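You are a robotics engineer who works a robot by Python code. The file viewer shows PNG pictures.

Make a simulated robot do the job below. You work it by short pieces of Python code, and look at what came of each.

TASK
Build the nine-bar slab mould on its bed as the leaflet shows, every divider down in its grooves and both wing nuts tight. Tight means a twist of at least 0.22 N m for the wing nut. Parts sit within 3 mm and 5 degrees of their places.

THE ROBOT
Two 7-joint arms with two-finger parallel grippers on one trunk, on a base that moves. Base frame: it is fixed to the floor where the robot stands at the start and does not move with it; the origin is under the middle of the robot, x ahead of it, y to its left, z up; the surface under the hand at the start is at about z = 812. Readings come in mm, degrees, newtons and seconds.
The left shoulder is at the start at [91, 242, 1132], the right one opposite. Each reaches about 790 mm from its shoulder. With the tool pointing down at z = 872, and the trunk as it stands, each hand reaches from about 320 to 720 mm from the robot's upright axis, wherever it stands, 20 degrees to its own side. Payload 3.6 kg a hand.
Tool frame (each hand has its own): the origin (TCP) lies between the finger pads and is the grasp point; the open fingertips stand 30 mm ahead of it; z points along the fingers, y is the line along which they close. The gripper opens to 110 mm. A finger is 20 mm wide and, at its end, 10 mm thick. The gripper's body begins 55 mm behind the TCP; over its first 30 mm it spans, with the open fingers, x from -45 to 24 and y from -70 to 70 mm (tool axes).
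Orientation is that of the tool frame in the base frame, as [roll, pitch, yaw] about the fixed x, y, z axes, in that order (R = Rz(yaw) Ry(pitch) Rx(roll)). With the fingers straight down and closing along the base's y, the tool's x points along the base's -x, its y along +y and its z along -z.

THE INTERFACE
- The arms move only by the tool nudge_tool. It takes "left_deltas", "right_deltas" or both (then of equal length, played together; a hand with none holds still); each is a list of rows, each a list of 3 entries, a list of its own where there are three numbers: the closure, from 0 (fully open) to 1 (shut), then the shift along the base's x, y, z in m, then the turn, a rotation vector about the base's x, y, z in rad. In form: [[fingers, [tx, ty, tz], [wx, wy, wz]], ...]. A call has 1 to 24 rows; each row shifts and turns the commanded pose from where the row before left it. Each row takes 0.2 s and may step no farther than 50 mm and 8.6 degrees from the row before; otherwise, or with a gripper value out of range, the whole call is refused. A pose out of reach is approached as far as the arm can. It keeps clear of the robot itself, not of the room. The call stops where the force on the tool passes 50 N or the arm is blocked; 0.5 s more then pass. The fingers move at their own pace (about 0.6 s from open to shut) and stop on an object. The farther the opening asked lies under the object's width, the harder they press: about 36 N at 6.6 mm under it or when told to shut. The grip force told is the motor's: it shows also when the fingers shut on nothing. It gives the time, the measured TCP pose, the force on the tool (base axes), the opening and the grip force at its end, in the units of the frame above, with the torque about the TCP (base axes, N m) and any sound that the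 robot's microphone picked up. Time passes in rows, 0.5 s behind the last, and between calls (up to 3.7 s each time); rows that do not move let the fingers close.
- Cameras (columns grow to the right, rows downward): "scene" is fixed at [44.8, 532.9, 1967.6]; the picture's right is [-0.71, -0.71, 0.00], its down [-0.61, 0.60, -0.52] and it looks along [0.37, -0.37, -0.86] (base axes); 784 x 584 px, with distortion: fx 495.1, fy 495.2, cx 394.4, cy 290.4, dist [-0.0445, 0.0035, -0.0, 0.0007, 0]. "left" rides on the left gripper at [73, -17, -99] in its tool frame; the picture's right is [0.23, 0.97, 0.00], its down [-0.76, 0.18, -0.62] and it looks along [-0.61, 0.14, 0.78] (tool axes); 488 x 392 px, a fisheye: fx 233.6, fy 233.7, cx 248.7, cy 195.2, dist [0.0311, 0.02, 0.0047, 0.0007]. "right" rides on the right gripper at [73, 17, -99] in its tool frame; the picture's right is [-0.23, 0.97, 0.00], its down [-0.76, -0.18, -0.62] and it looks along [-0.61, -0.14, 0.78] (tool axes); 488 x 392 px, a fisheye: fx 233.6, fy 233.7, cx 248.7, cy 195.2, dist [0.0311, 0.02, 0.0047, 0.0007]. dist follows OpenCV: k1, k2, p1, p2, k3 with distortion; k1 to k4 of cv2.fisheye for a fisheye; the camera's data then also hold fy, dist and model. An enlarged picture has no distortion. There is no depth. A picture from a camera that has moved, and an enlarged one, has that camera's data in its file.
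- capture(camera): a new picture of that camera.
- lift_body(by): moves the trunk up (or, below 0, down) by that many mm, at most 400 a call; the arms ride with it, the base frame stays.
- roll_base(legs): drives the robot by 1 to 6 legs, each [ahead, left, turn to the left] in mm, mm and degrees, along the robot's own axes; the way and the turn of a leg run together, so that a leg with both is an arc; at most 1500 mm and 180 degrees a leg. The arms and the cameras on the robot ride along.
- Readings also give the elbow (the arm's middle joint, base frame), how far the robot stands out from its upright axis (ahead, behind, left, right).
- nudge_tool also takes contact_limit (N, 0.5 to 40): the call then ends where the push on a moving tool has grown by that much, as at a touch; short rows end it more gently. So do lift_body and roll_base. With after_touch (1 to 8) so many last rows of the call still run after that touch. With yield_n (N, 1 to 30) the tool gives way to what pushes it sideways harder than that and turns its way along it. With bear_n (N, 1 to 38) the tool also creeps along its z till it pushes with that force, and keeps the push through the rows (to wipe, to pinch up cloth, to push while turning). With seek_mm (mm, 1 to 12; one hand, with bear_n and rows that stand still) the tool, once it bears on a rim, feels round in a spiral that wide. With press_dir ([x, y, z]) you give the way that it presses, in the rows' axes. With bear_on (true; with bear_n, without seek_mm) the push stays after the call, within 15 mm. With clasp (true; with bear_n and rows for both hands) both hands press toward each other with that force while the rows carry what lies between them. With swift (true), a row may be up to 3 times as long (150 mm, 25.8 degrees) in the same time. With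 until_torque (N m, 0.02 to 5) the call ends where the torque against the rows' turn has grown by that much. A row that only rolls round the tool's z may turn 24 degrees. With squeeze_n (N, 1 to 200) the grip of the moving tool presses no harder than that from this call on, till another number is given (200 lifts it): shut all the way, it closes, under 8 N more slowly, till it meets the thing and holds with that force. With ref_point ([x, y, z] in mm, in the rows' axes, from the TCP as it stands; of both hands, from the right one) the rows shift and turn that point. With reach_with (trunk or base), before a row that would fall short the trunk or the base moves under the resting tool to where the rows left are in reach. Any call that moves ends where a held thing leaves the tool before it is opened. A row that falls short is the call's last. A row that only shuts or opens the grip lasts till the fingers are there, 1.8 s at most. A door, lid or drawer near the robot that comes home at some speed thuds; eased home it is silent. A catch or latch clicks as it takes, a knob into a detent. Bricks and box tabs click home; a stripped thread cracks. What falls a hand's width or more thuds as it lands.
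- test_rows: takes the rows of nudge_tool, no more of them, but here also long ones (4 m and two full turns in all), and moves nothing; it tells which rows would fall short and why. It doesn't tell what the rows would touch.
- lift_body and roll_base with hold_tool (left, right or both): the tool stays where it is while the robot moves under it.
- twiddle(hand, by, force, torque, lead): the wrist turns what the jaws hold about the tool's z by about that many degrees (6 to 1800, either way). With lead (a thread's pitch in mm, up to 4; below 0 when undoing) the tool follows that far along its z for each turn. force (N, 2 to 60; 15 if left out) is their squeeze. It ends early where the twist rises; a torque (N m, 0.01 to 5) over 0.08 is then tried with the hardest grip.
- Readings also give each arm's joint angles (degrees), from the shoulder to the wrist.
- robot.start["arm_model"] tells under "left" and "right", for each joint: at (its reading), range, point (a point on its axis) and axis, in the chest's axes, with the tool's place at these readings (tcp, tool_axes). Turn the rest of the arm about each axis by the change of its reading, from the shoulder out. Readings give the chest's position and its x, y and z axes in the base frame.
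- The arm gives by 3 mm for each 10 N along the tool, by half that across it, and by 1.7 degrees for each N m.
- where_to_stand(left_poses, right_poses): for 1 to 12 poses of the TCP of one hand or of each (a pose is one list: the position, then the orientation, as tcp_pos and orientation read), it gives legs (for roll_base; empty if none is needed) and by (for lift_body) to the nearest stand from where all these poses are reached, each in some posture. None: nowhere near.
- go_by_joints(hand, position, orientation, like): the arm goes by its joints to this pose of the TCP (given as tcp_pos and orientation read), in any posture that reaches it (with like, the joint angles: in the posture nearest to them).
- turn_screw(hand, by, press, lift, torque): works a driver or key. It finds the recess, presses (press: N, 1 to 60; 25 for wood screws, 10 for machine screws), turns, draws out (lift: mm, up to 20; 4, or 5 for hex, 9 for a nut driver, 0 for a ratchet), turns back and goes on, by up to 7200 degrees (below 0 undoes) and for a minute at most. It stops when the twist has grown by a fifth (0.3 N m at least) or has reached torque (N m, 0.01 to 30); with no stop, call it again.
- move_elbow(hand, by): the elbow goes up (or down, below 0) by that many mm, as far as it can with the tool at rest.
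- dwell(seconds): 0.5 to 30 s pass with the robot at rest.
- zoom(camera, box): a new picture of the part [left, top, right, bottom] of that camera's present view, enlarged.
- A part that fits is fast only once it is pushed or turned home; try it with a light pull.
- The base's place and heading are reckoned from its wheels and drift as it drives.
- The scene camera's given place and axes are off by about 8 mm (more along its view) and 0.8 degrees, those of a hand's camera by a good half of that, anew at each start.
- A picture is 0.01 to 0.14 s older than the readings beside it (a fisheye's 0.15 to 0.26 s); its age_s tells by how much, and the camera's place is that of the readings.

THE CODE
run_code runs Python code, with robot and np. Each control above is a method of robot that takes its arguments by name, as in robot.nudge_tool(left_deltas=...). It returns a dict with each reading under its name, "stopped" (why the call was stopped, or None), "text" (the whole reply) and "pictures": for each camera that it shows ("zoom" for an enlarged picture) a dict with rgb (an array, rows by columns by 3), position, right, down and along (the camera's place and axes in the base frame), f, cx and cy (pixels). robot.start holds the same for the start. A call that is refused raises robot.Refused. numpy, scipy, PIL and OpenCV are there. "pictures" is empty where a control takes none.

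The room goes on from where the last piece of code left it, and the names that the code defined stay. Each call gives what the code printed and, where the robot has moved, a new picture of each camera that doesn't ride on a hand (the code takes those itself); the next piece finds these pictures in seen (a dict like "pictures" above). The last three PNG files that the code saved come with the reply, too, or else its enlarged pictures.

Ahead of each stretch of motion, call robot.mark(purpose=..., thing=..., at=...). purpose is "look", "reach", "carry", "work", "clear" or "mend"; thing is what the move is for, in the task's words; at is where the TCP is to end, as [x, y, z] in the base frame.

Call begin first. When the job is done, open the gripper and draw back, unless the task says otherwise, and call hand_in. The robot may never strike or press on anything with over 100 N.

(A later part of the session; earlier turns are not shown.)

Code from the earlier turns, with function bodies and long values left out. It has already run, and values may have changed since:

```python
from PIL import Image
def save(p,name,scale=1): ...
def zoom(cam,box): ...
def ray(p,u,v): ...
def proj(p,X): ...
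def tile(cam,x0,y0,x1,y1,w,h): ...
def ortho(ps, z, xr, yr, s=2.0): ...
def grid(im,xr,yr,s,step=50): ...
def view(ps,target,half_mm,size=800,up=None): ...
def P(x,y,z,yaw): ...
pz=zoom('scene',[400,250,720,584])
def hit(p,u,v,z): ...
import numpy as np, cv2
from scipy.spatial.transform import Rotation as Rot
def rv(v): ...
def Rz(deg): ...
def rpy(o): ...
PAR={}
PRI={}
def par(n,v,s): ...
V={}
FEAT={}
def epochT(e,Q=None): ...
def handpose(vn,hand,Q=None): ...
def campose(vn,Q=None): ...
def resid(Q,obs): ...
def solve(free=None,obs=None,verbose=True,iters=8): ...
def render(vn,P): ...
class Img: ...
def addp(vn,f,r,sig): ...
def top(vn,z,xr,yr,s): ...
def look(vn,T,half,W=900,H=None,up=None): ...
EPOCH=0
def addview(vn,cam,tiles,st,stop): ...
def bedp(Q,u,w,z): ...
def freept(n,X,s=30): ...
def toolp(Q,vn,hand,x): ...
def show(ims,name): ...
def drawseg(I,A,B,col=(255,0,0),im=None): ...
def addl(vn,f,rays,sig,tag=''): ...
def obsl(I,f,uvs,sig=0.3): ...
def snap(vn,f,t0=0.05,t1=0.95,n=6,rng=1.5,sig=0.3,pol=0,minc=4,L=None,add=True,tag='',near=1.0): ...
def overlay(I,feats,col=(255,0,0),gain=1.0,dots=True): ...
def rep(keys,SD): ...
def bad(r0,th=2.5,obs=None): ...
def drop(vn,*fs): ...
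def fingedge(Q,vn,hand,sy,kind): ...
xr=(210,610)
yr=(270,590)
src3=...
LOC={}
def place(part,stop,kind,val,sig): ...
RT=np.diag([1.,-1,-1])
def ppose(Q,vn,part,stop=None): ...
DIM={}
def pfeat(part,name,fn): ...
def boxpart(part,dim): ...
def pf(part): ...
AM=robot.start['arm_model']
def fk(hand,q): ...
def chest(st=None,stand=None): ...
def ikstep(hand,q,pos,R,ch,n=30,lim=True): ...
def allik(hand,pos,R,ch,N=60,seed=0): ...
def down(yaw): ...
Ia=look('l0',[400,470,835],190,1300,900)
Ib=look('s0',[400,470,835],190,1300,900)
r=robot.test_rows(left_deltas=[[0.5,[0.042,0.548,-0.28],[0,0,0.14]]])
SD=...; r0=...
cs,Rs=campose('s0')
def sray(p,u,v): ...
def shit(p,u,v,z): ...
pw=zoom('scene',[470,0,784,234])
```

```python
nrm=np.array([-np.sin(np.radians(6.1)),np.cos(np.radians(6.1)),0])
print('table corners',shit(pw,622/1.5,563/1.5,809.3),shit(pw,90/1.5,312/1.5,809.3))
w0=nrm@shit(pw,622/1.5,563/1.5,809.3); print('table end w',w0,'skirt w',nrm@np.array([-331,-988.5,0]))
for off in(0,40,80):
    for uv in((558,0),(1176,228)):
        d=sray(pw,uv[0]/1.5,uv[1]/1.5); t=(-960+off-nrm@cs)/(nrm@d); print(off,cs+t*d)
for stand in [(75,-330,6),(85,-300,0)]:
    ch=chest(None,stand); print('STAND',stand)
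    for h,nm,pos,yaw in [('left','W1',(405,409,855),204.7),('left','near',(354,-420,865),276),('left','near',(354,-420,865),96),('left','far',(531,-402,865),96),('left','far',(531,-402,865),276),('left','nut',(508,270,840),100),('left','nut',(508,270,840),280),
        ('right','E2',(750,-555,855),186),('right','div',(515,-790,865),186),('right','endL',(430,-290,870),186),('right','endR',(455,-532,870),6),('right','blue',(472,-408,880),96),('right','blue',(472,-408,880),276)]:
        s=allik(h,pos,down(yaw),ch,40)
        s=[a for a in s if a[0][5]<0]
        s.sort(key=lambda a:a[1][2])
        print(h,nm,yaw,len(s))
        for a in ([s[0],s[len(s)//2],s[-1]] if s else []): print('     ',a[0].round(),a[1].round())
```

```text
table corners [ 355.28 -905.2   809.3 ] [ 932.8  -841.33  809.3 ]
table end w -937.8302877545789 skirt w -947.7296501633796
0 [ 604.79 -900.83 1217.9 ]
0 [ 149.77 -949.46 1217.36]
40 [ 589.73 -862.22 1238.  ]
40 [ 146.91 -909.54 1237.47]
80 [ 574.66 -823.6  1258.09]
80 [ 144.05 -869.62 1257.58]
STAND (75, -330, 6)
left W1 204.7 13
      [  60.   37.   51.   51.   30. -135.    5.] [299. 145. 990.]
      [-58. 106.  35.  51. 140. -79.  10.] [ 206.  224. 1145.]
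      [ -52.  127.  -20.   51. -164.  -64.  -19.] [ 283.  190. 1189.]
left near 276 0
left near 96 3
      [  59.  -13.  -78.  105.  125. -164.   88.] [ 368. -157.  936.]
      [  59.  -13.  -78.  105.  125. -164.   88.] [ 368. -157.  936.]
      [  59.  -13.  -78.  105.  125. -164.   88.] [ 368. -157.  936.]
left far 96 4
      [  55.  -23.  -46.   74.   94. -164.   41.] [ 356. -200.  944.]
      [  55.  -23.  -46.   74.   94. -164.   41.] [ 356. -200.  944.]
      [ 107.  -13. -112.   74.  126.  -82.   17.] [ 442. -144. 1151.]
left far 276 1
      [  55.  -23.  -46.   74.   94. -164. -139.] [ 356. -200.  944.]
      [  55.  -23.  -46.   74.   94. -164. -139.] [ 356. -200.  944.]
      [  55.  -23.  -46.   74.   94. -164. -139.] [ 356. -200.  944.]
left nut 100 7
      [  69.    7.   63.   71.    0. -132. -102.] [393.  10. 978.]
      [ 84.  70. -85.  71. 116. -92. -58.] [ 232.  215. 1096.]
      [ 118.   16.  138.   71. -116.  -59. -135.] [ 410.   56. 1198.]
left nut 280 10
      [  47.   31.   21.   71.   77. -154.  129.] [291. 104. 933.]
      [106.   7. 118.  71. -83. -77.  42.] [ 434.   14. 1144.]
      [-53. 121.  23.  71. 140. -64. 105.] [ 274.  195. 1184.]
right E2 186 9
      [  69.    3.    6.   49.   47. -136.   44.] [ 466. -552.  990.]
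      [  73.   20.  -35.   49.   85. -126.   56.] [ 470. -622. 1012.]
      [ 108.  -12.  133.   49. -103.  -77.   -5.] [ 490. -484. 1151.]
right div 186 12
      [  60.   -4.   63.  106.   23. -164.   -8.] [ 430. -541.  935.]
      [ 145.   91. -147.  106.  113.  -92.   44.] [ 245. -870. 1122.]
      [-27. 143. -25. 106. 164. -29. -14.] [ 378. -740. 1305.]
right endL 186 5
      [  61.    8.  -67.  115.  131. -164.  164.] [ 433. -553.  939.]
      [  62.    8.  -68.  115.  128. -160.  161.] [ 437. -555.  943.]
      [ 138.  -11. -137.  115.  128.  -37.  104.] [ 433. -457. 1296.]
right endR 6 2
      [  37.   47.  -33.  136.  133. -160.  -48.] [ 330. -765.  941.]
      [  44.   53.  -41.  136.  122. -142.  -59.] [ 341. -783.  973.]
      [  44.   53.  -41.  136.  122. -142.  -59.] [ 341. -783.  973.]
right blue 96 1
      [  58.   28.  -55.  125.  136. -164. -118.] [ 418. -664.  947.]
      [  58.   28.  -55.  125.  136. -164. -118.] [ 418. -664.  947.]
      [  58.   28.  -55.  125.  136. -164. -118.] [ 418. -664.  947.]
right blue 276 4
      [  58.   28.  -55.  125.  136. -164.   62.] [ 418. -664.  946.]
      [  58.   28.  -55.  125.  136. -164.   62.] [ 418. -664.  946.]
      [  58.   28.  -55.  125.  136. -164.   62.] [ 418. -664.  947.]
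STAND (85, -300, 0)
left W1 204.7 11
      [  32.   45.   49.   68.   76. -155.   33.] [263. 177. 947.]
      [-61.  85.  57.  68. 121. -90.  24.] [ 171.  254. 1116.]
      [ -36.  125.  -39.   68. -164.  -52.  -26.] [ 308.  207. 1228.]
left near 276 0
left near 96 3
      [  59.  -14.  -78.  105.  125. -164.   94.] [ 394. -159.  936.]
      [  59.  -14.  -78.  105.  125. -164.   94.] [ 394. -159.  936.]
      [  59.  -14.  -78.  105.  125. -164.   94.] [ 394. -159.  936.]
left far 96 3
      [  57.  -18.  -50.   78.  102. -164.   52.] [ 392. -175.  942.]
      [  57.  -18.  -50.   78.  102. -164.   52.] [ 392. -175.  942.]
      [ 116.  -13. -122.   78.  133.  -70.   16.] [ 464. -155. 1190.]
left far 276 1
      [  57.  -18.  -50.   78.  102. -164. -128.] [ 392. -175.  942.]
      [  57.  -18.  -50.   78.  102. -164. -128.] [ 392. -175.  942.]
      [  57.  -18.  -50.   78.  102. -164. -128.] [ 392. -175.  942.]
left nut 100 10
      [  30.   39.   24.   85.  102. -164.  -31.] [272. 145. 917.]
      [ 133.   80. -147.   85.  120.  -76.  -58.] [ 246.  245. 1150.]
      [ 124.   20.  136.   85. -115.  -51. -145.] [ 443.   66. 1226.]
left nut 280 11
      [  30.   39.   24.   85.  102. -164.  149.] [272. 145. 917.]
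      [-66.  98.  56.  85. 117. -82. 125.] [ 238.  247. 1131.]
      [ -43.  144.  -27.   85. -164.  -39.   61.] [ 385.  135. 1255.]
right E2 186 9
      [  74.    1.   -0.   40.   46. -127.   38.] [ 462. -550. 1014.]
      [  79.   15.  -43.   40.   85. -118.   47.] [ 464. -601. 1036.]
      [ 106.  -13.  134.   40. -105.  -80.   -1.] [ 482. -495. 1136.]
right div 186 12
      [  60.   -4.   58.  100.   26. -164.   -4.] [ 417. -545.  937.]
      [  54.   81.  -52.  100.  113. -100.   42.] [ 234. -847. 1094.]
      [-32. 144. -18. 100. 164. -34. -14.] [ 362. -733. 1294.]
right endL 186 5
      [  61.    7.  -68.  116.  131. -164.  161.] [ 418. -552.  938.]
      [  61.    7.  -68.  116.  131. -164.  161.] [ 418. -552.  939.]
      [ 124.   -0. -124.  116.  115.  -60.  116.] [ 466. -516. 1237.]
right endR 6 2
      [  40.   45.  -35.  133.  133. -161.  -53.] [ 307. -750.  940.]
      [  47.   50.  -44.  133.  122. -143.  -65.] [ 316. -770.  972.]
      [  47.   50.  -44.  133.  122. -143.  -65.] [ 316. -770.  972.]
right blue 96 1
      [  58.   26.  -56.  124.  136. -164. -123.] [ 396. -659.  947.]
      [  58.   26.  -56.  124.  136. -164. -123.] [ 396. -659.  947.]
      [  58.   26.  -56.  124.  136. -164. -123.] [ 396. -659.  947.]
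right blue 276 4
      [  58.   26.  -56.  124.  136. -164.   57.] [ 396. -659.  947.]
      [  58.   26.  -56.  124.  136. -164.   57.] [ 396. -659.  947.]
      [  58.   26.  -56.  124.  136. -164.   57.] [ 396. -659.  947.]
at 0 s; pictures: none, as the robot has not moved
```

```python
src4=r'''
def unit(v): v=np.array(v,float); return v/np.linalg.norm(v)
def sp1(w,u,v):
    u=u-w*(w@u); v=v-w*(w@v); return np.arctan2(w@np.cross(u,v),u@v)
def dec3(a1,a2,a3,R):
    u=a3; v=R@a3; c=a1@a2
    al=(c*(a2@u)-a1@v)/(c*c-1); be=(c*(a1@v)-a2@u)/(c*c-1); x=np.cross(a1,a2)
    g2=(1-al*al-be*be-2*al*be*c)/(x@x); out=[]
    if g2<0: return out
    for g in(np.sqrt(g2),-np.sqrt(g2)):
        z=al*a1+be*a2+g*x; t2=sp1(a2,u,z); t1=sp1(a1,z,v)
        R3=(rv(a1*t1)@rv(a2*t2)).T@R; p=unit(np.cross(a3,a2)); out.append(np.degrees([t1,t2,sp1(a3,p,R3@p)]))
    return out
def wrap(a,c=0): return (a-c+180)%360-180+c
def swivel(hand,pos,R,ch,phis):
    m=AM[hand]; A=[unit(a) for a in m['axis']]; Pn=np.array(m['point']); at=np.array(m['at']); rg=np.array(m['range'])
    cp,cR=ch; P=cR.T@(np.array(pos,float)-cp); Rt=cR.T@R; R0=np.array(m['tool_axes']).T
    Rall=Rt@R0.T; S,E,W0=Pn[1],Pn[3],Pn[5]; W=P+Rall@(W0-np.array(m['tcp']))
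    d=np.linalg.norm(W-S); l1=np.linalg.norm(E-S); l2=np.linalg.norm(W0-E)
    if d>=l1+l2: return []
    ts=np.radians(np.linspace(0,160,161)-at[3]); ds=np.array([np.linalg.norm(E+rv(A[3]*t)@(W0-E)-S) for t in ts[::8]])
    t4=np.interp(-d,-ds,ts[::8]); R4=rv(A[3]*t4); W1=E+R4@(W0-E)
    def fr(a,b): a=unit(a); b=unit(b-a*(a@b)); return np.stack([a,b,np.cross(a,b)],1)
    F0=fr(W1-S,E-S); n=unit(W-S); up=cR.T@np.array([0,0,1.]); out=[]; sg=1 if hand=='left' else -1
    Fu=fr(n,up)
    for ph in phis:   # 0: elbow up, 90: out to its side
        Rs=rv(n*np.radians(-sg*ph))@Fu@F0.T
        for s in dec3(A[0],A[1],A[2],Rs):
            for w in dec3(A[4],A[5],A[6],(Rs@R4).T@Rall):
                q=np.r_[s,np.degrees(t4),w]+at; q=wrap(q,rg.mean(1))
                out.append((ph,q,cp+cR@(S+Rs@(E-S)),np.min(np.minimum(q-rg[:,0],rg[:,1]-q))))
    return out
'''
open('ba4.py','w').write(src4); exec(src4)
def desc(h,pos,yaw,ch):
    s=[a for a in swivel(h,pos,down(yaw),ch,range(-30,150,6)) if a[1][5]<0 and a[3]>0 and abs(a[1][2])<147]
    s=[a for a in s if a[1][2]<30]
    if not s: return 'none'
    b=max(s,key=lambda a:a[3])
    return 'phi %d..%d best %d marg %d q%s el%s'%(s[0][0],s[-1][0],b[0],b[3],b[1].round().astype(int),b[2].round().astype(int))
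poses=[('left','W1',(405,409,855),204.7),('left','W1',(405,409,855),24.7),('left','near',(354,-420,865),96),('left','near',(354,-420,865),276),('left','far',(531,-402,865),96),('left','nut',(508,270,840),100),
 ('left','barL',(427,-271,880),186),('left','barR',(457,-551,880),186),
 ('right','E2',(750,-555,855),186),('right','div',(515,-790,865),186),('right','endL',(430,-290,870),186),('right','endR',(455,-532,870),6),('right','blue',(472,-408,880),276),('right','blueN',(416,-414,880),276),('right','yel',(438,-372,880),186)]
for stand in [(30,-330,0),(50,-330,6),(60,-380,10),(60,-300,-8)]:
    ch=chest(None,stand); print('STAND',stand)
    for h,nm,pos,yaw in poses: print('  ',h,nm,yaw,desc(h,pos,yaw,ch))
print(desc('left',(389,530,855),188,chest()));print(desc('left',(389,530,855),8,chest()))
```

```text
STAND (30, -330, 0)
   left W1 204.7 phi -30..144 best 84 marg 39 q[ 71  78 -68  41 121 -96  15] el[ 200  211 1095]
   left W1 24.7 phi -30..144 best 126 marg 12 q[  44   66   -3   41   92 -115 -160] el[ 209  196 1042]
   left near 96 phi 36..132 best 102 marg 19 q[  85   -4  -92  104  112 -114   61] el[ 414 -137 1046]
   left near 276 phi 36..132 best 102 marg 19 q[  85   -4  -92  104  112 -114 -119] el[ 414 -137 1046]
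   left far 96 phi 24..144 best 96 marg 19 q[  91   -3  -90   70  113 -105   22] el[ 421 -135 1077]
   left nut 100 phi -12..144 best 102 marg 56 q[  57   67  -43   64  107 -106  -57] el[ 230  192 1052]
   left barL 186 phi 24..126 best 66 marg 27 q[ 115   19 -117  117  114  -76  121] el[ 414  -10 1194]
   left barR 186 none
   right E2 186 none
   right div 186 phi 18..138 best 96 marg 51 q[  67   70  -60   92  113 -107   47] el[ 234 -857 1071]
   right endL 186 phi 18..132 best 96 marg 29 q[  90    7  -92  101  113 -108  123] el[ 425 -579 1072]
   right endR 6 phi 48..126 best 72 marg 23 q[ 113   46 -119  121  110  -81  -90] el[ 350 -780 1166]
   right blue 276 phi 30..126 best 72 marg 34 q[ 110   24 -112  109  116  -83   11] el[ 412 -674 1168]
   right blueN 276 phi 30..126 best 60 marg 22 q[ 121   21 -124  122  112  -69   17] el[ 405 -662 1219]
   right yel 186 phi 24..126 best 72 marg 31 q[ 110   18 -111  112  115  -83  110] el[ 420 -643 1169]
STAND (50, -330, 6)
   left W1 204.7 phi -30..144 best 84 marg 41 q[ 81  73 -79  44 121 -95  17] el[ 193  219 1096]
   left W1 24.7 phi -30..144 best 132 marg 14 q[  52   60   -7   44   88 -119 -157] el[ 206  200 1031]
   left near 96 phi 48..132 best 108 marg 12 q[  81  -10  -90  102  112 -121   62] el[ 400 -136 1026]
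   left near 276 phi 48..132 best 108 marg 12 q[  81  -10  -90  102  112 -121 -118] el[ 400 -136 1026]
   left far 96 phi 42..144 best 96 marg 11 q[  91  -11  -91   66  113 -105   21] el[ 414 -139 1077]
   left nut 100 phi 24..144 best 102 marg 56 q[  66   62  -54   64  107 -106  -55] el[ 229  198 1051]
   left barL 186 phi 12..126 best 66 marg 29 q[ 115   12 -115  114  115  -76  120] el[ 410   -9 1193]
   left barR 186 none
   right E2 186 phi 42..144 best 72 marg 27 q[  97   19 -108   30  133  -92   37] el[ 471 -605 1102]
   right div 186 phi 12..132 best 84 marg 43 q[ 63  86 -64 101 114 -94  43] el[ 242 -864 1113]
   right endL 186 phi 12..132 best 72 marg 33 q[ 109   10 -111  111  113  -82  123] el[ 474 -557 1163]
   right endR 6 phi 42..126 best 66 marg 13 q[ 124   54 -133  131  105  -74  -86] el[ 381 -778 1193]
   right blue 276 phi 36..126 best 66 marg 24 q[ 117   30 -121  120  112  -75   17] el[ 450 -668 1195]
   right blueN 276 phi 36..126 best 54 marg 12 q[ 128   24 -132  131  107  -61   25] el[ 443 -642 1246]
   right yel 186 phi 30..126 best 60 marg 21 q[ 121   21 -123  122  112  -69  114] el[ 458 -619 1219]
STAND (60, -380, 10)
   left W1 204.7 none
   left W1 24.7 none
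   left near 96 phi 42..132 best 108 marg 17 q[  80   -6  -90  110  113 -122   62] el[ 396 -136 1021]
   left near 276 phi 42..132 best 108 marg 17 q[  80   -6  -90  110  113 -122 -118] el[ 396 -136 1021]
   left far 96 phi 30..144 best 96 marg 16 q[  91   -7  -91   74  113 -105   20] el[ 411 -140 1075]
   left nut 100 phi 0..144 best 84 marg 42 q[ 88  55 -89  45 119 -94 -73] el[ 255  143 1088]
   left barL 186 phi 18..126 best 60 marg 26 q[ 120   14 -121  118  114  -69  113] el[ 387  -25 1217]
   left barR 186 none
   right E2 186 phi 42..144 best 90 marg 46 q[ 92  28 -89  49 116 -99  55] el[ 490 -674 1087]
   right div 186 phi 12..132 best 54 marg 31 q[ -7 111 -13 112 116 -62  41] el[ 299 -882 1223]
   right endL 186 phi 12..132 best 102 marg 32 q[  85    9  -88  107  113 -115  139] el[ 488 -573 1047]
   right endR 6 phi 54..126 best 66 marg 9 q[ 123   50 -131  135  103  -74  -73] el[ 434 -788 1194]
   right blue 276 phi 30..126 best 66 marg 23 q[ 117   26 -119  120  112  -75   25] el[ 488 -668 1196]
   right blueN 276 phi 24..126 best 48 marg 13 q[ 131   16 -133  131  107  -54   31] el[ 471 -619 1266]
   right yel 186 phi 24..126 best 60 marg 22 q[ 121   16 -122  121  112  -69  122] el[ 489 -615 1219]
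STAND (60, -300, -8)
   left W1 204.7 phi -30..120 best 72 marg 39 q[  97  102 -106   64  125  -86   18] el[ 185  240 1128]
   left W1 24.7 phi -30..120 best -18 marg 23 q[ -40  123  -53   64 -141  -58  142] el[ 344  181 1213]
   left near 96 phi 30..132 best 108 marg 20 q[  80   -2  -89  109  113 -122   76] el[ 461 -153 1022]
   left near 276 phi 30..132 best 108 marg 20 q[  80   -2  -89  109  113 -122 -104] el[ 461 -153 1021]
   left far 96 phi 24..144 best 96 marg 28 q[  90    5  -90   83  113 -106   36] el[ 484 -117 1073]
   left nut 100 phi -24..138 best 102 marg 55 q[  -5   72   18   84  108 -108  -49] el[ 223  223 1042]
   left barL 186 phi 24..120 best 54 marg 17 q[ 126   17 -128  126  110  -62  131] el[ 471  -43 1243]
   left barR 186 none
   right E2 186 none
   right div 186 phi 24..144 best 102 marg 51 q[  69   61  -58   88  112 -112   45] el[ 229 -832 1053]
   right endL 186 phi 24..132 best 102 marg 25 q[  86    3  -89  103  113 -115  124] el[ 414 -579 1049]
   right endR 6 phi 42..126 best 72 marg 23 q[ 112   42 -117  120  110  -81  -93] el[ 333 -772 1166]
   right blue 276 phi 24..126 best 72 marg 33 q[ 110   19 -111  110  115  -83    9] el[ 401 -671 1168]
   right blueN 276 phi 24..126 best 60 marg 21 q[ 121   17 -122  123  112  -69   14] el[ 394 -661 1220]
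   right yel 186 phi 18..126 best 66 marg 30 q[ 115   12 -115  114  115  -76  106] el[ 410 -633 1192]
phi 12..138 best 60 marg 42 q[ -7 104 -11 102 118 -69  37] el[ 139  545 1190]
phi 24..138 best 96 marg 42 q[  -4   77   11  102  111 -106 -129] el[ 101  546 1063]
at 0 s; pictures: none, as the robot has not moved
```

```python
src5=r'''
ST=robot.start; STOP=0
def cur(h): return np.array(ST[h+'_tcp_pos'],float),rpy(ST[h+'_orientation'])
def clos(gap): return float(np.clip(1-gap/110,0,1))
GRIP={'left':0.0,'right':0.0}
def curve(pts,rad=60):
    """polyline with rounded corners"""
    pts=[np.array(p,float) for p in pts]; out=[pts[0]]
    for i in range(1,len(pts)-1):
        a,b,c=pts[i-1],pts[i],pts[i+1]; r=rad[i-1] if hasattr(rad,'__len__') else rad
        la=np.linalg.norm(a-b); lc=np.linalg.norm(c-b)
        ra=min(r,la*(1 if i==1 else .5)); rc=min(r,lc*(1 if i==len(pts)-2 else .5))
        A=b+(a-b)/la*ra; C=b+(c-b)/lc*rc
        for t in np.linspace(0,1,15): out.append((1-t)**2*A+2*t*(1-t)*b+t*t*C)
    out.append(pts[-1]); out=np.array(out); s=np.r_[0,np.cumsum(np.linalg.norm(np.diff(out,axis=0),axis=1)+1e-9)]
    return out,s
def plan(h,pts,R1=None,n=None,gap=None,rad=60,turn=(0,1),gapat=(0,1),vmax=45,wmax=8.0,spin=None,start=None,ease=True):
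    """rows along a rounded path; the turn runs over the given share of the way; spin: yaw change to take (degrees)"""
    p0,R0=cur(h) if start is None else start
    R1=R0 if R1 is None else R1
    C,s=curve([p0]+list(pts),rad); L=s[-1]
    if spin is None:
        sp=0; rest=Rot.from_matrix(R1@R0.T).as_rotvec()
    else:
        d=R1@R0.T; sp=wrap(np.degrees(np.arctan2(d[1,0],d[0,0])),spin); rest=Rot.from_matrix(Rz(-sp)@R1@R0.T).as_rotvec()
    ang=abs(sp)+np.degrees(np.linalg.norm(rest))
    f=np.linspace(0,1,401); g=np.clip((f-turn[0])/(turn[1]-turn[0]),0,1)
    cost=np.r_[0,np.cumsum(np.maximum(np.diff(f)*L/vmax,np.diff(g)*ang/wmax)+1e-9)]
    need=int(np.ceil(cost[-1]+(1.6 if ease else 0))); n=max(need,1) if n is None else max(n,need)
    w=np.ones(n)
    if ease and n>=4: w[0]=.55; w[-1]=.3; w[-2]=.7
    tt=np.interp(np.cumsum(w)/w.sum()*cost[-1],cost,f)
    g0=GRIP[h]; g1=g0 if gap is None else clos(gap); rows=[]; pp,Rp=p0,R0; poses=[]
    for t in tt:
        p=np.array([np.interp(t*L,s,C[:,k]) for k in range(3)]); a=np.clip((t-turn[0])/(turn[1]-turn[0]),0,1)
        R=Rz(sp*a)@rv(rest*a)@R0; b=np.clip((t-gapat[0])/(gapat[1]-gapat[0]),0,1)
        rows.append([float(g0+(g1-g0)*b),((p-pp)/1000).tolist(),Rot.from_matrix(R@Rp.T).as_rotvec().tolist()]); pp,Rp=p,R; poses.append((p,R))
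    plan.poses=poses
    return rows
def tell(r,hands=('left','right')):
    print('t',r.get('clock'),'stopped:',r['stopped'])
    for h in hands:
        print(' ',h,r[h+'_tcp_pos'],r[h+'_orientation'],'F',r[h+'_force'],'T',r[h+'_torque'],'gap',r[h+'_finger_gap'],'grip',r[h+'_grasp_force'],'\n     q',r[h+'_joint angles'],'elbow',r[h+'_elbow'])
    known=('stopped','text','clock','pictures','trunk travel left (down, up)','robot x, y, heading','stands out','chest position','chest axes')
    for k in r:
        if k not in known and not k.startswith(('left_','right_')): print('  *',k,r[k])
        elif k.startswith(('left_','right_')) and k.split('_',1)[1] not in('tcp_pos','orientation','force','torque','finger_gap','grasp_force','joint angles','elbow'): print('  *',k,r[k])
    print('  chest',r['chest position'],'base',r['robot x, y, heading'])
def done(r,hands=('left','right')):
    global ST,STOP
    ST=r; STOP+=1; tell(r,hands); return r
def go(left=None,right=None,**kw):
    n=len(left or right); a={}
    for i in range(0,n,24):
        if left: a['left_deltas']=left[i:i+24]
        if right: a['right_deltas']=right[i:i+24]
        r=robot.nudge_tool(**a,**kw)
        if r['stopped']: break
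    if left: GRIP['left']=left[-1][0]
    if right: GRIP['right']=right[-1][0]
    return done(r,[h for h,x in(('left',left),('right',right)) if x])
def test(left=None,right=None):
    a={}
    def short(x):
        if len(x)<=24: return x
        o=[]
        for i in range(0,len(x),2):
            y=x[i:i+2]; o.append([y[-1][0],np.sum([k[1] for k in y],0).tolist(),np.sum([k[2] for k in y],0).tolist()])
        return o
    if left: a['left_deltas']=short(left)
    if right: a['right_deltas']=short(right)
    t=robot.test_rows(**a)['text']; print('test:',t); return t.startswith('every row is in reach')
def pix(cam,X,p):
    d=np.array(X,float)-p['position']; x,y,z=d@p['right'],d@p['down'],d@p['along']
    if cam=='scene': return np.array([394.4+495.1*x/z,290.4+495.2*y/z])
    r=np.hypot(x,y); th=np.arctan2(r,z); td=th*(1+.0311*th**2+.02*th**4); return np.array([248.7+233.6*td*x/r,195.2+233.6*td*y/r])
def shot(cam,box=None):
    vn=cam[0]+str(STOP)
    if cam=='scene': t=tile('scene',*(box or (400,85,650,330)),130,98)
    else:
        t=tile(cam,*(box or (0,0,488,275)),82,66)
    addview(vn,cam,t,ST,STOP); return vn
def raw(cam,name=None,scale=2):
    p=robot.capture(camera=cam)['pictures'][cam]; return np.array(Image.fromarray(p['rgb']).resize((p['rgb'].shape[1]*scale,p['rgb'].shape[0]*scale),Image.LANCZOS))
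def tocmd(p,R=None):
    Re,te=epochT(EPOCH); p=Re.T@(np.array(p,float)-te)
    return p if R is None else (p,Re.T@R)
'''
open('ba5.py','w').write(src5); exec(src5)
# height of the rod stand
Ia=look('l0',[420,222,900],110,700); Ib=look('s0',[420,222,900],110,700); show([Ia.rgb,Ib.rgb],'a.png')
w=PAR['W2@0']
L=plan('left',[[375,330,1110],[w[0],w[1],1040],[w[0],w[1],925]],down(w[5]),gap=48,rad=[200,110])
Rr=plan('right',[[470,-310,990]],down(182),n=len(L),gap=45)
print(len(L),len(Rr)); test(L,Rr)
print(desc('right',(470,-310,990),182,chest()))
```

```text
17 17
test: every row is in reach
phi 36..114 best 84 marg 30 q[ 121   62 -105  111  133 -107   80] el[ 256 -504 1182]
at 0 s; pictures: scene, a.png
```

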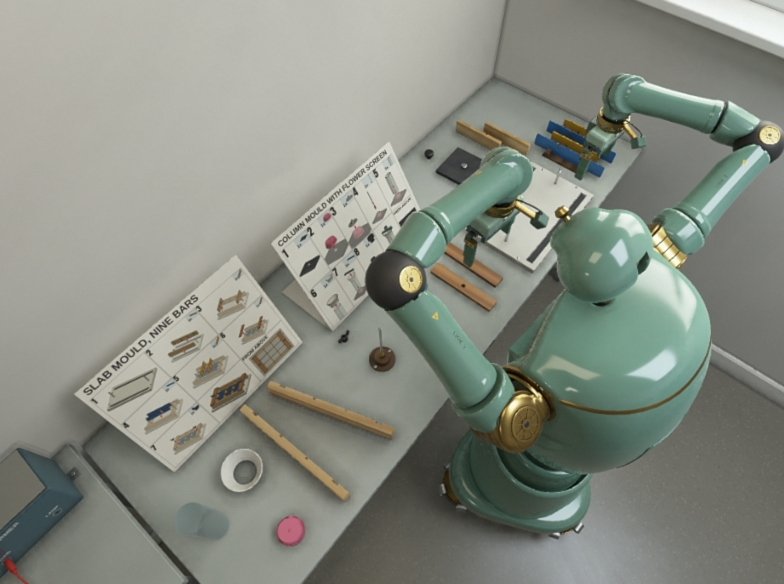

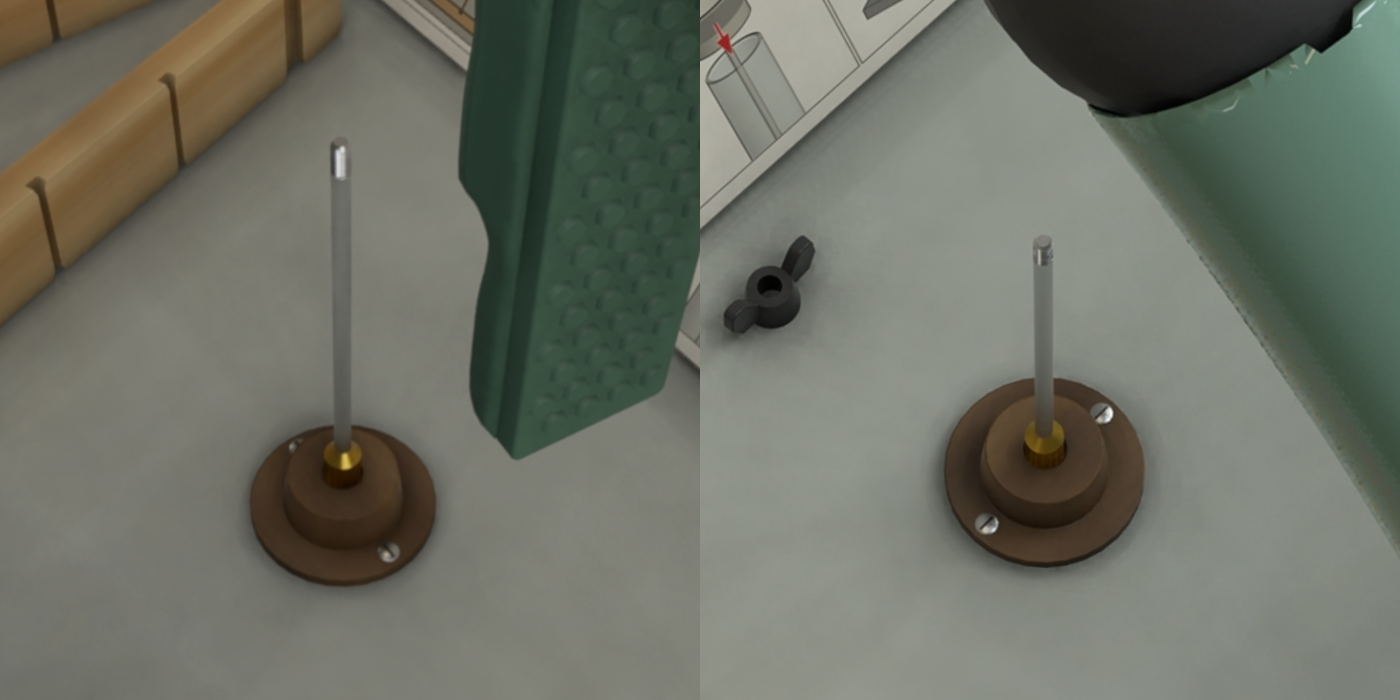

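```python
freept('rod',[415,222,965]); Ia.obs('rod',340,143); Ib.obs('rod',343,241)
freept('rs1',[410,250,815]); Ia.obs('rs1',296,444,0.8); Ib.obs('rs1',287,524)
freept('rs2',[415,195,815]); Ia.obs('rs2',388,552); Ib.obs('rs2',401,413)
SD,r0=solve(); rep(['p_rod','p_rs1','p_rs2'],SD)
print(desc('right',(520,-375,1000),182,chest()))
w=PAR['W2@0']
L=plan('left',[[375,330,1110],[w[0],w[1],1040],[w[0],w[1],925]],down(w[5]),gap=48,rad=[200,110])
Rr=plan('right',[[520,-375,1000]],down(182),n=len(L),gap=45)
if test(L,Rr):
    robot.mark(purpose='reach',thing='first long wall',at=[float(w[0]),float(w[1]),925])
    go(L,Rr)
    print(ST['stands out'],ST['chest axes'])
    show([raw('left'),raw('right')],'a.png')
```

```text
iters 4 n 212 rms 0.45
p_rod [418.97 225.84 983.97] +- [1.02 0.96 1.3 ]
p_rs1 [414.85 253.91 815.39] +- [1.15 1.08 1.72]
p_rs2 [421.91 198.14 813.07] +- [1.05 0.94 1.49]
phi 36..120 best 90 marg 29 q[ 112   62  -94   94  134 -116   69] el[ 262 -503 1163]
test: every row is in reach
t 4.8 stopped: None
  left [391.5, 532.6, 924.4] [179.8, -0.2, -172.1] F [0.5, -0.1, 0.8] T [-0.01, 0.02, 0.01] gap 48.0 grip 0.1 
     q [123.0, 93.5, -113.2, 103.9, 122.6, -107.8, 53.0] elbow [103.2, 553.6, 1120.3]
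  right [520.0, -374.5, 1000.1] [-179.8, -0.4, -178.0] F [-0.6, 1.0, 0.7] T [0.05, -0.02, -0.02] gap 45.0 grip 0.1 
     q [-30.5, 133.2, 28.4, 93.7, 144.9, -81.8, 44.8] elbow [258.8, -460.1, 1282.1]
  * left joints allow a turn about the tool's z of [220.0, -120.0]
  * right joints allow a turn about the tool's z of [140.0, -240.0]
  chest [71.0, 0.9, 1136.1] base [3.5, -0.1, -0.1]
[580.0, 270.0, 621.0, 536.0] [[0.9801, 0.0, -0.1983], [0.0, 1.0, -0.0001], [0.1983, 0.0001, 0.9801]]
at 5 s; pictures: scene, a.png
```

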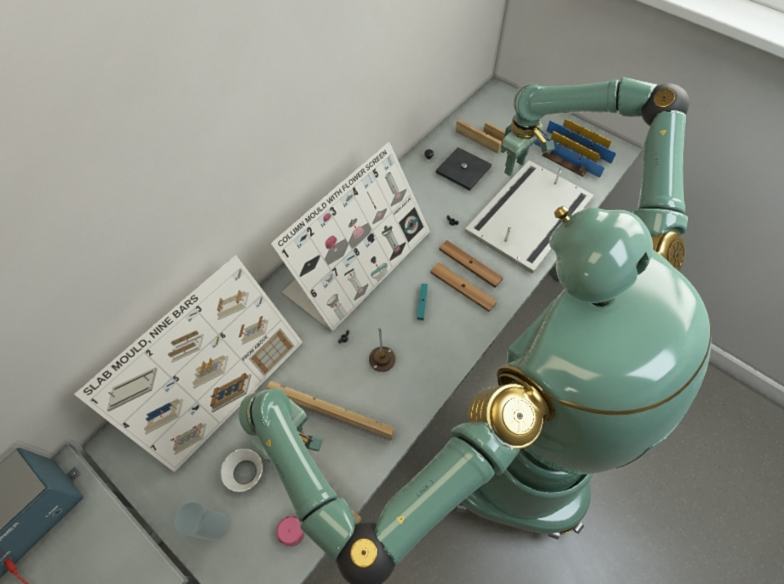

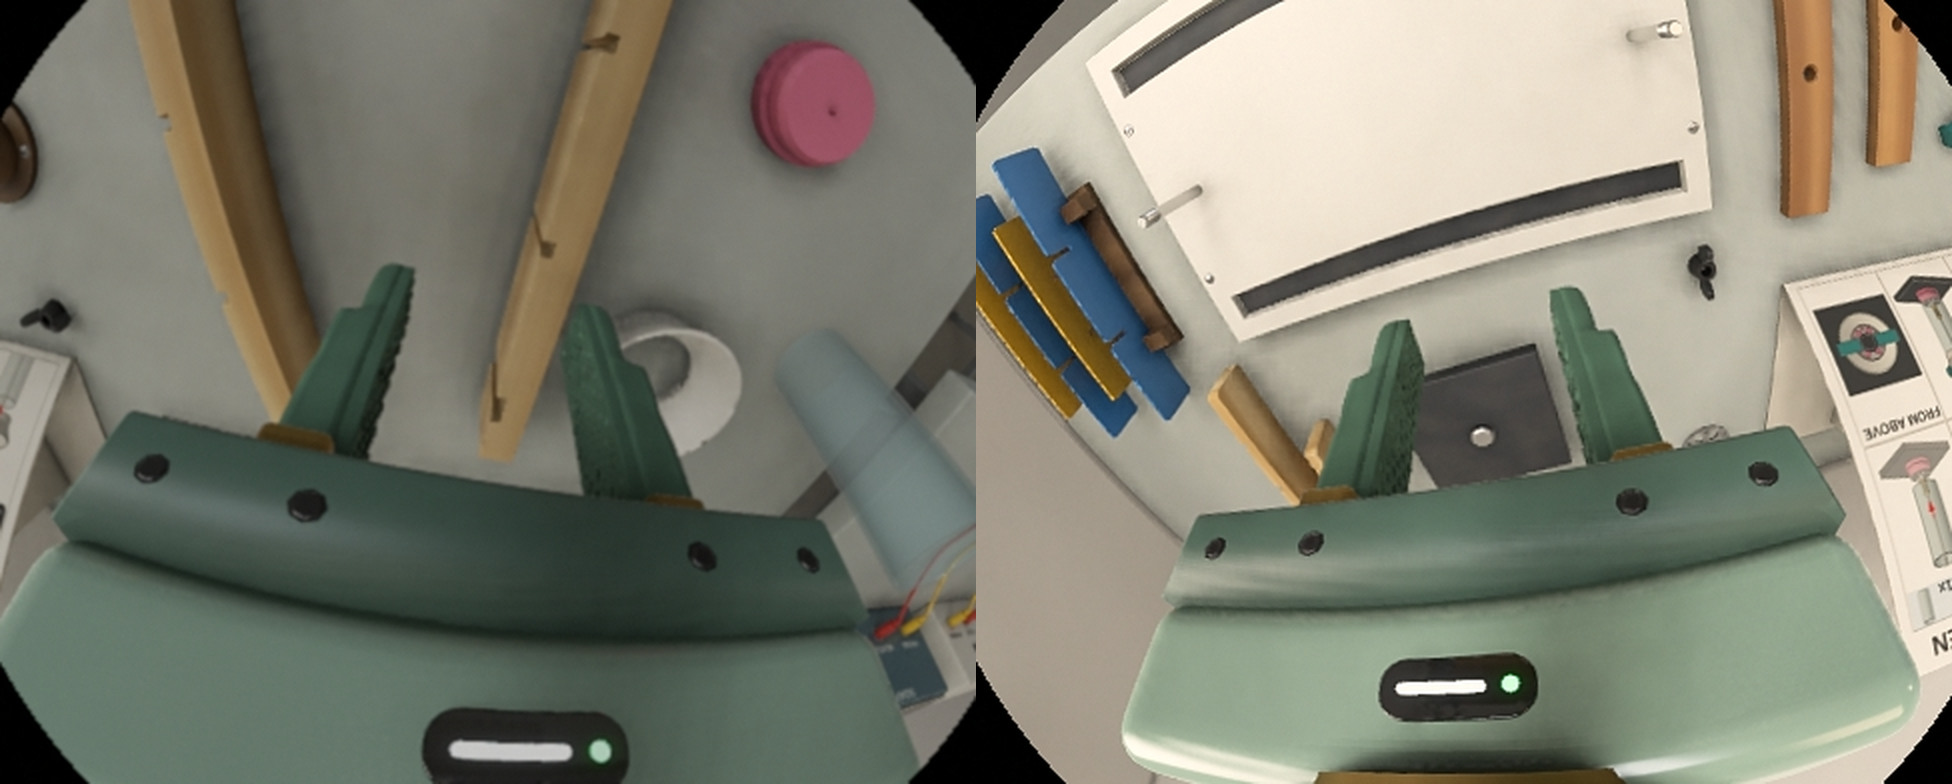

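```python
shot('left'); shot('right'); shot('scene',(330,85,650,340))
BE=[]
def bedge(n,fn):
    FEAT[n]=lambda Q,vn,fn=fn: np.array([bedp(Q,*x) for x in fn(Q['bedd'])]); BE.append(n)
for nu,su in(('N',-1),('F',1)):
    bedge('be'+nu,lambda d,su=su:[(su*d[0],-d[1],0),(su*d[0],d[1],0)])
    for ni,si in(('n',-1),('f',1)): bedge('ce'+nu+ni,lambda d,su=su,si=si:[(su*d[2]+si*d[4],-d[3],0),(su*d[2]+si*d[4],d[3],0)])
    for nw,sw in(('L',1),('R',-1)): bedge('ce'+nu+nw,lambda d,su=su,sw=sw:[(su*d[2]-d[4],sw*d[3],0),(su*d[2]+d[4],sw*d[3],0)])
for nw,sw in(('L',1),('R',-1)): bedge('be'+nw,lambda d,sw=sw:[(-d[0],sw*d[1],0),(d[0],sw*d[1],0)])
BP=['scNL','scNR','scFL','scFR','tipL','tipR']
xr=(300,640); yr=(-660,-160)
I1=top('r1',825,xr,yr,3.4); Image.fromarray(overlay(I1,BE+BP)).save('a.png')
I2=top('s1',825,xr,yr,3.4); Image.fromarray(overlay(I2,BE+BP)).save('b.png')
I3=top('l1',858,(220,600),(170,640),3.2); Image.fromarray(overlay(I3,pf('W1')+pf('W2')+['rs1'],gain=1.3)).save('c.png')
```

```text
at 5 s; pictures: a.png, b.png, c.png
```

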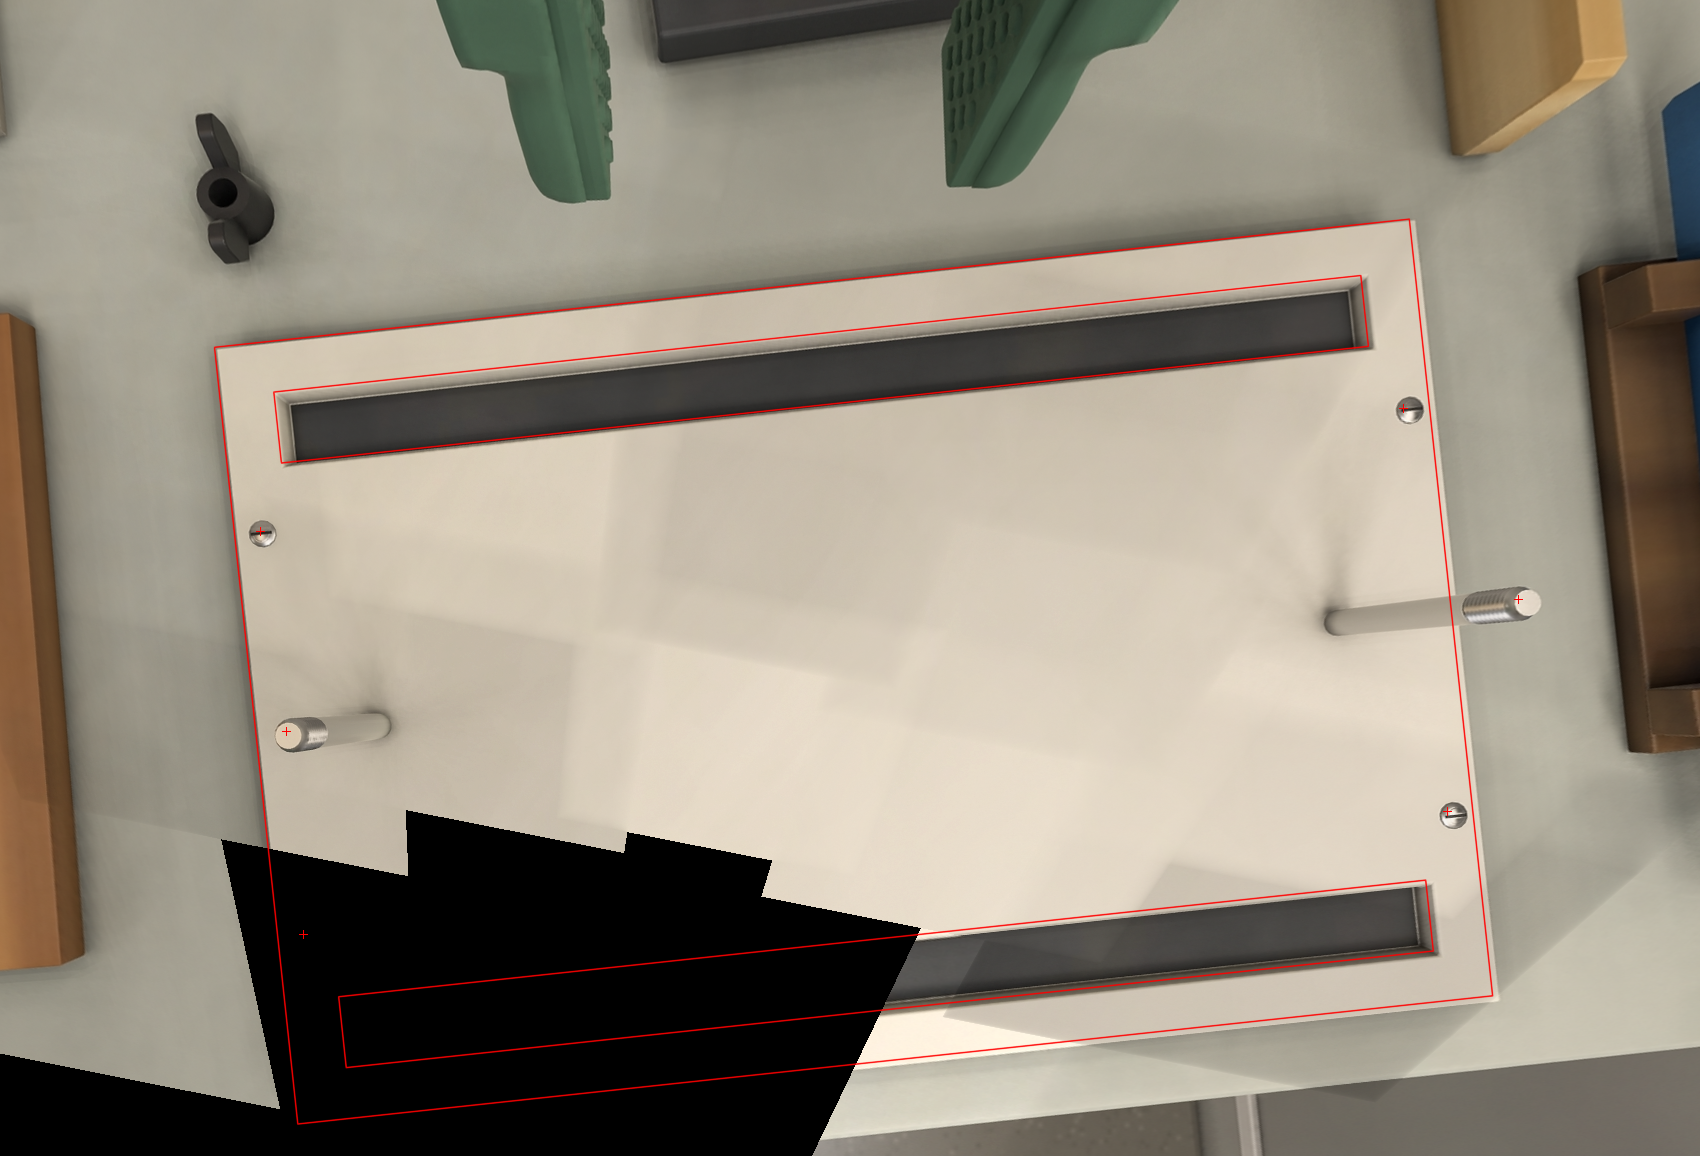

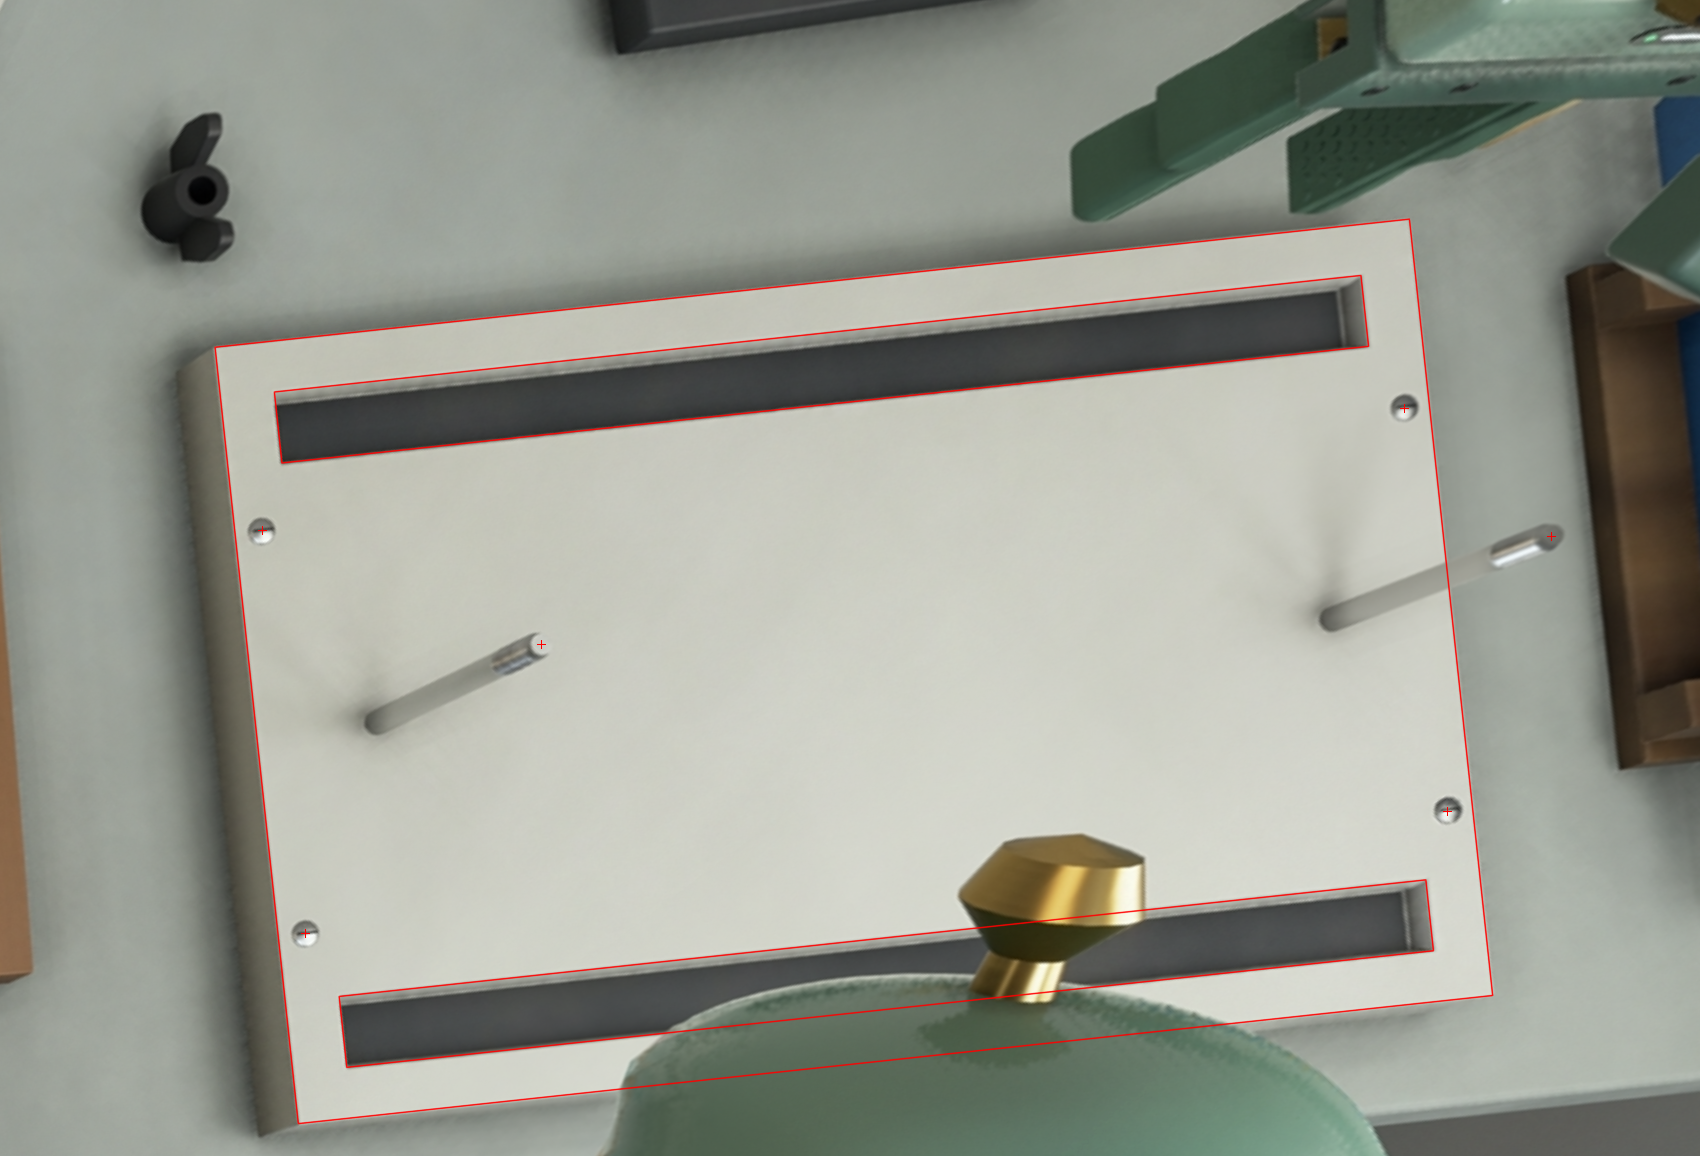

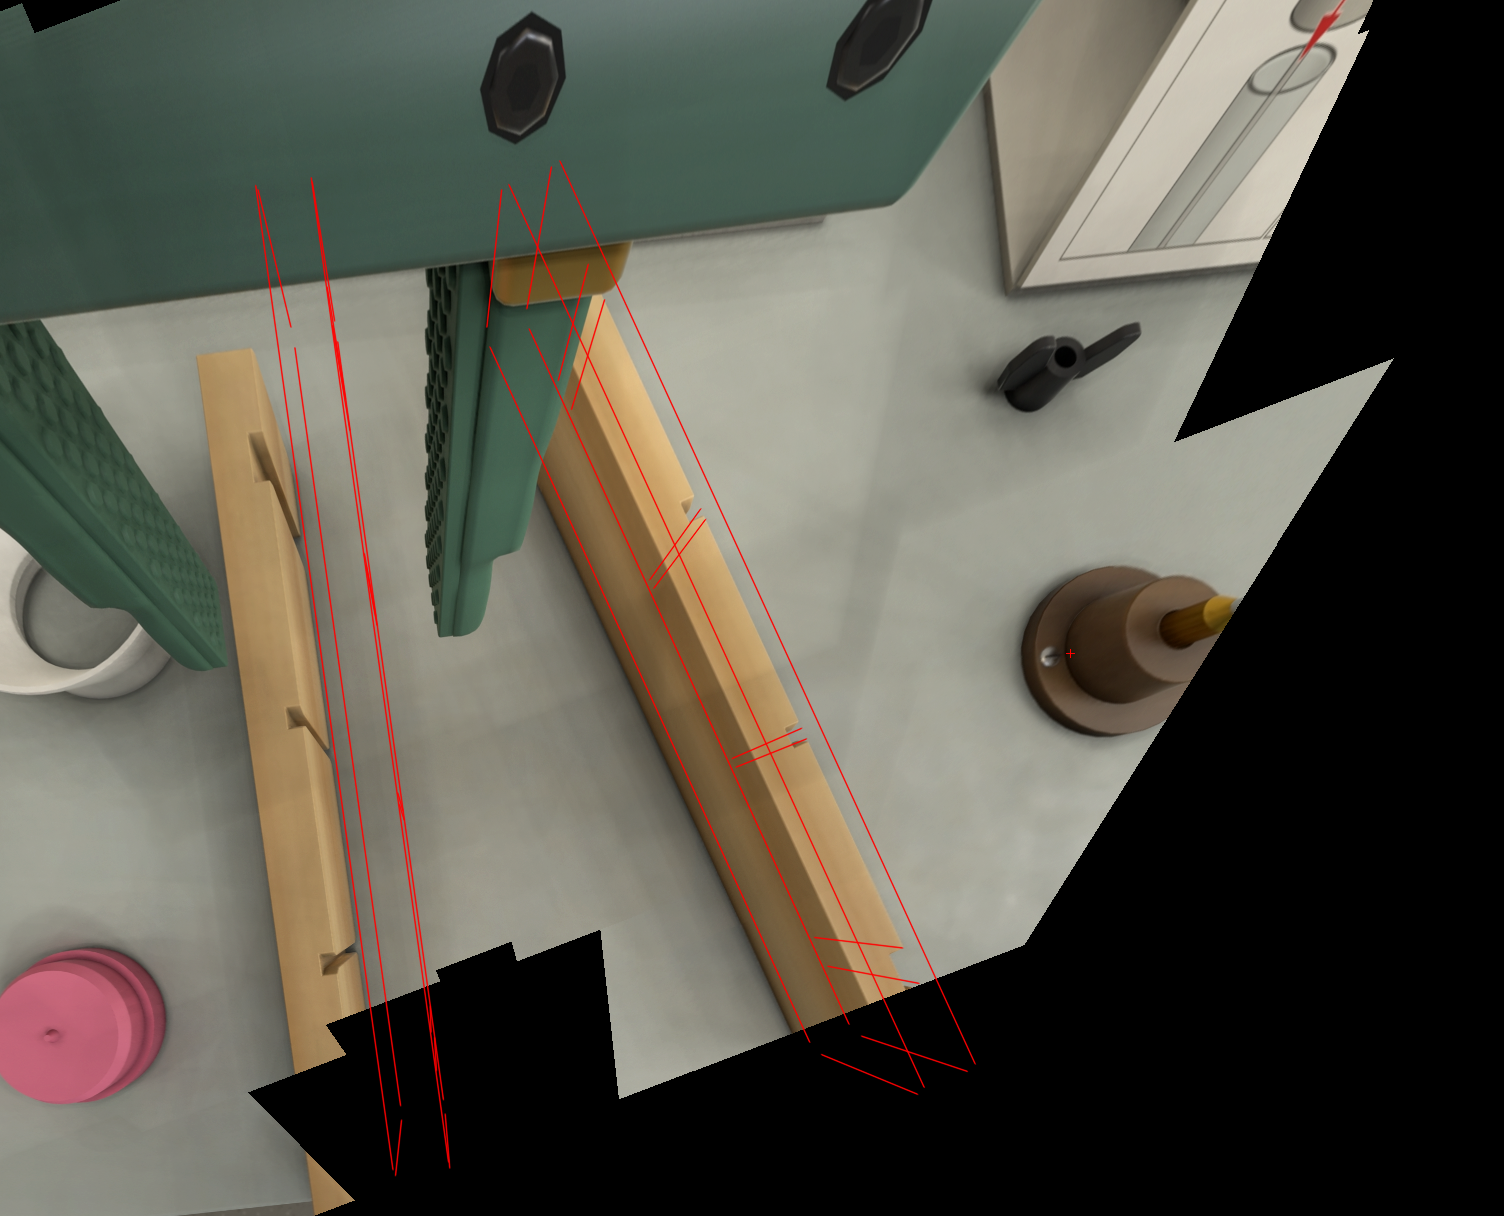

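```python
print(ST['text'])
t=tile('scene',200,340,430,584,130,98); V['s1']['tiles']+=t
xr=(130,610); yr=(270,690)
Ia=top('s0',858,xr,yr,2.2); Ib=top('s1',858,xr,yr,2.2)
show([grid(Ia.rgb,xr,yr,2.2),grid(Ib.rgb,xr,yr,2.2)],'a.png')
p=robot.capture(camera='left'); print({k:v for k,v in p['pictures']['left'].items() if k!='rgb'}); print(p['text'][:600])
```

```text
clock: 4.8
left_tcp_pos: [391.5, 532.6, 924.4]
left_orientation: [179.8, -0.2, -172.1]
left_force: [0.5, -0.1, 0.8]
left_torque: [-0.01, 0.02, 0.01]
left_finger_gap: 48.0
left_grasp_force: 0.1
left_joint angles: [123.0, 93.5, -113.2, 103.9, 122.6, -107.8, 53.0]
left_elbow: [103.2, 553.6, 1120.3]
right_tcp_pos: [520.0, -374.5, 1000.1]
right_orientation: [-179.8, -0.4, -178.0]
right_force: [-0.6, 1.0, 0.7]
right_torque: [0.05, -0.02, -0.02]
right_finger_gap: 45.0
right_grasp_force: 0.1
right_joint angles: [-30.5, 133.2, 28.4, 93.7, 144.9, -81.8, 44.8]
right_elbow: [258.8, -460.1, 1282.1]
left joints allow a turn about the tool's z of: [220.0, -120.0]
right joints allow a turn about the tool's z of: [140.0, -240.0]
trunk travel left (down, up): [-249.0, 514.0]
robot x, y, heading: [3.5, -0.1, -0.1]
stands out: [580.0, 270.0, 621.0, 536.0]
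chest position: [71.0, 0.9, 1136.1]
chest axes: [[0.9801, 0.0, -0.1983], [0.0, 1.0, -0.0001], [0.1983, 0.0001, 0.9801]]
{'position': array([ 319.3,  503.9, 1024.5]), 'right': array([-0.36,  0.93,  0.  ]), 'down': array([0.73, 0.28, 0.62]), 'along': array([ 0.58,  0.23, -0.78]), 'f': 233.6, 'cx': 248.7, 'cy': 195.2, 'fy': 233.7, 'dist': array([0.03, 0.02, 0.  , 0.  ]), 'model': 'fisheye', 'age_s': 0.232}
taken
at 5 s; pictures: a.png
```

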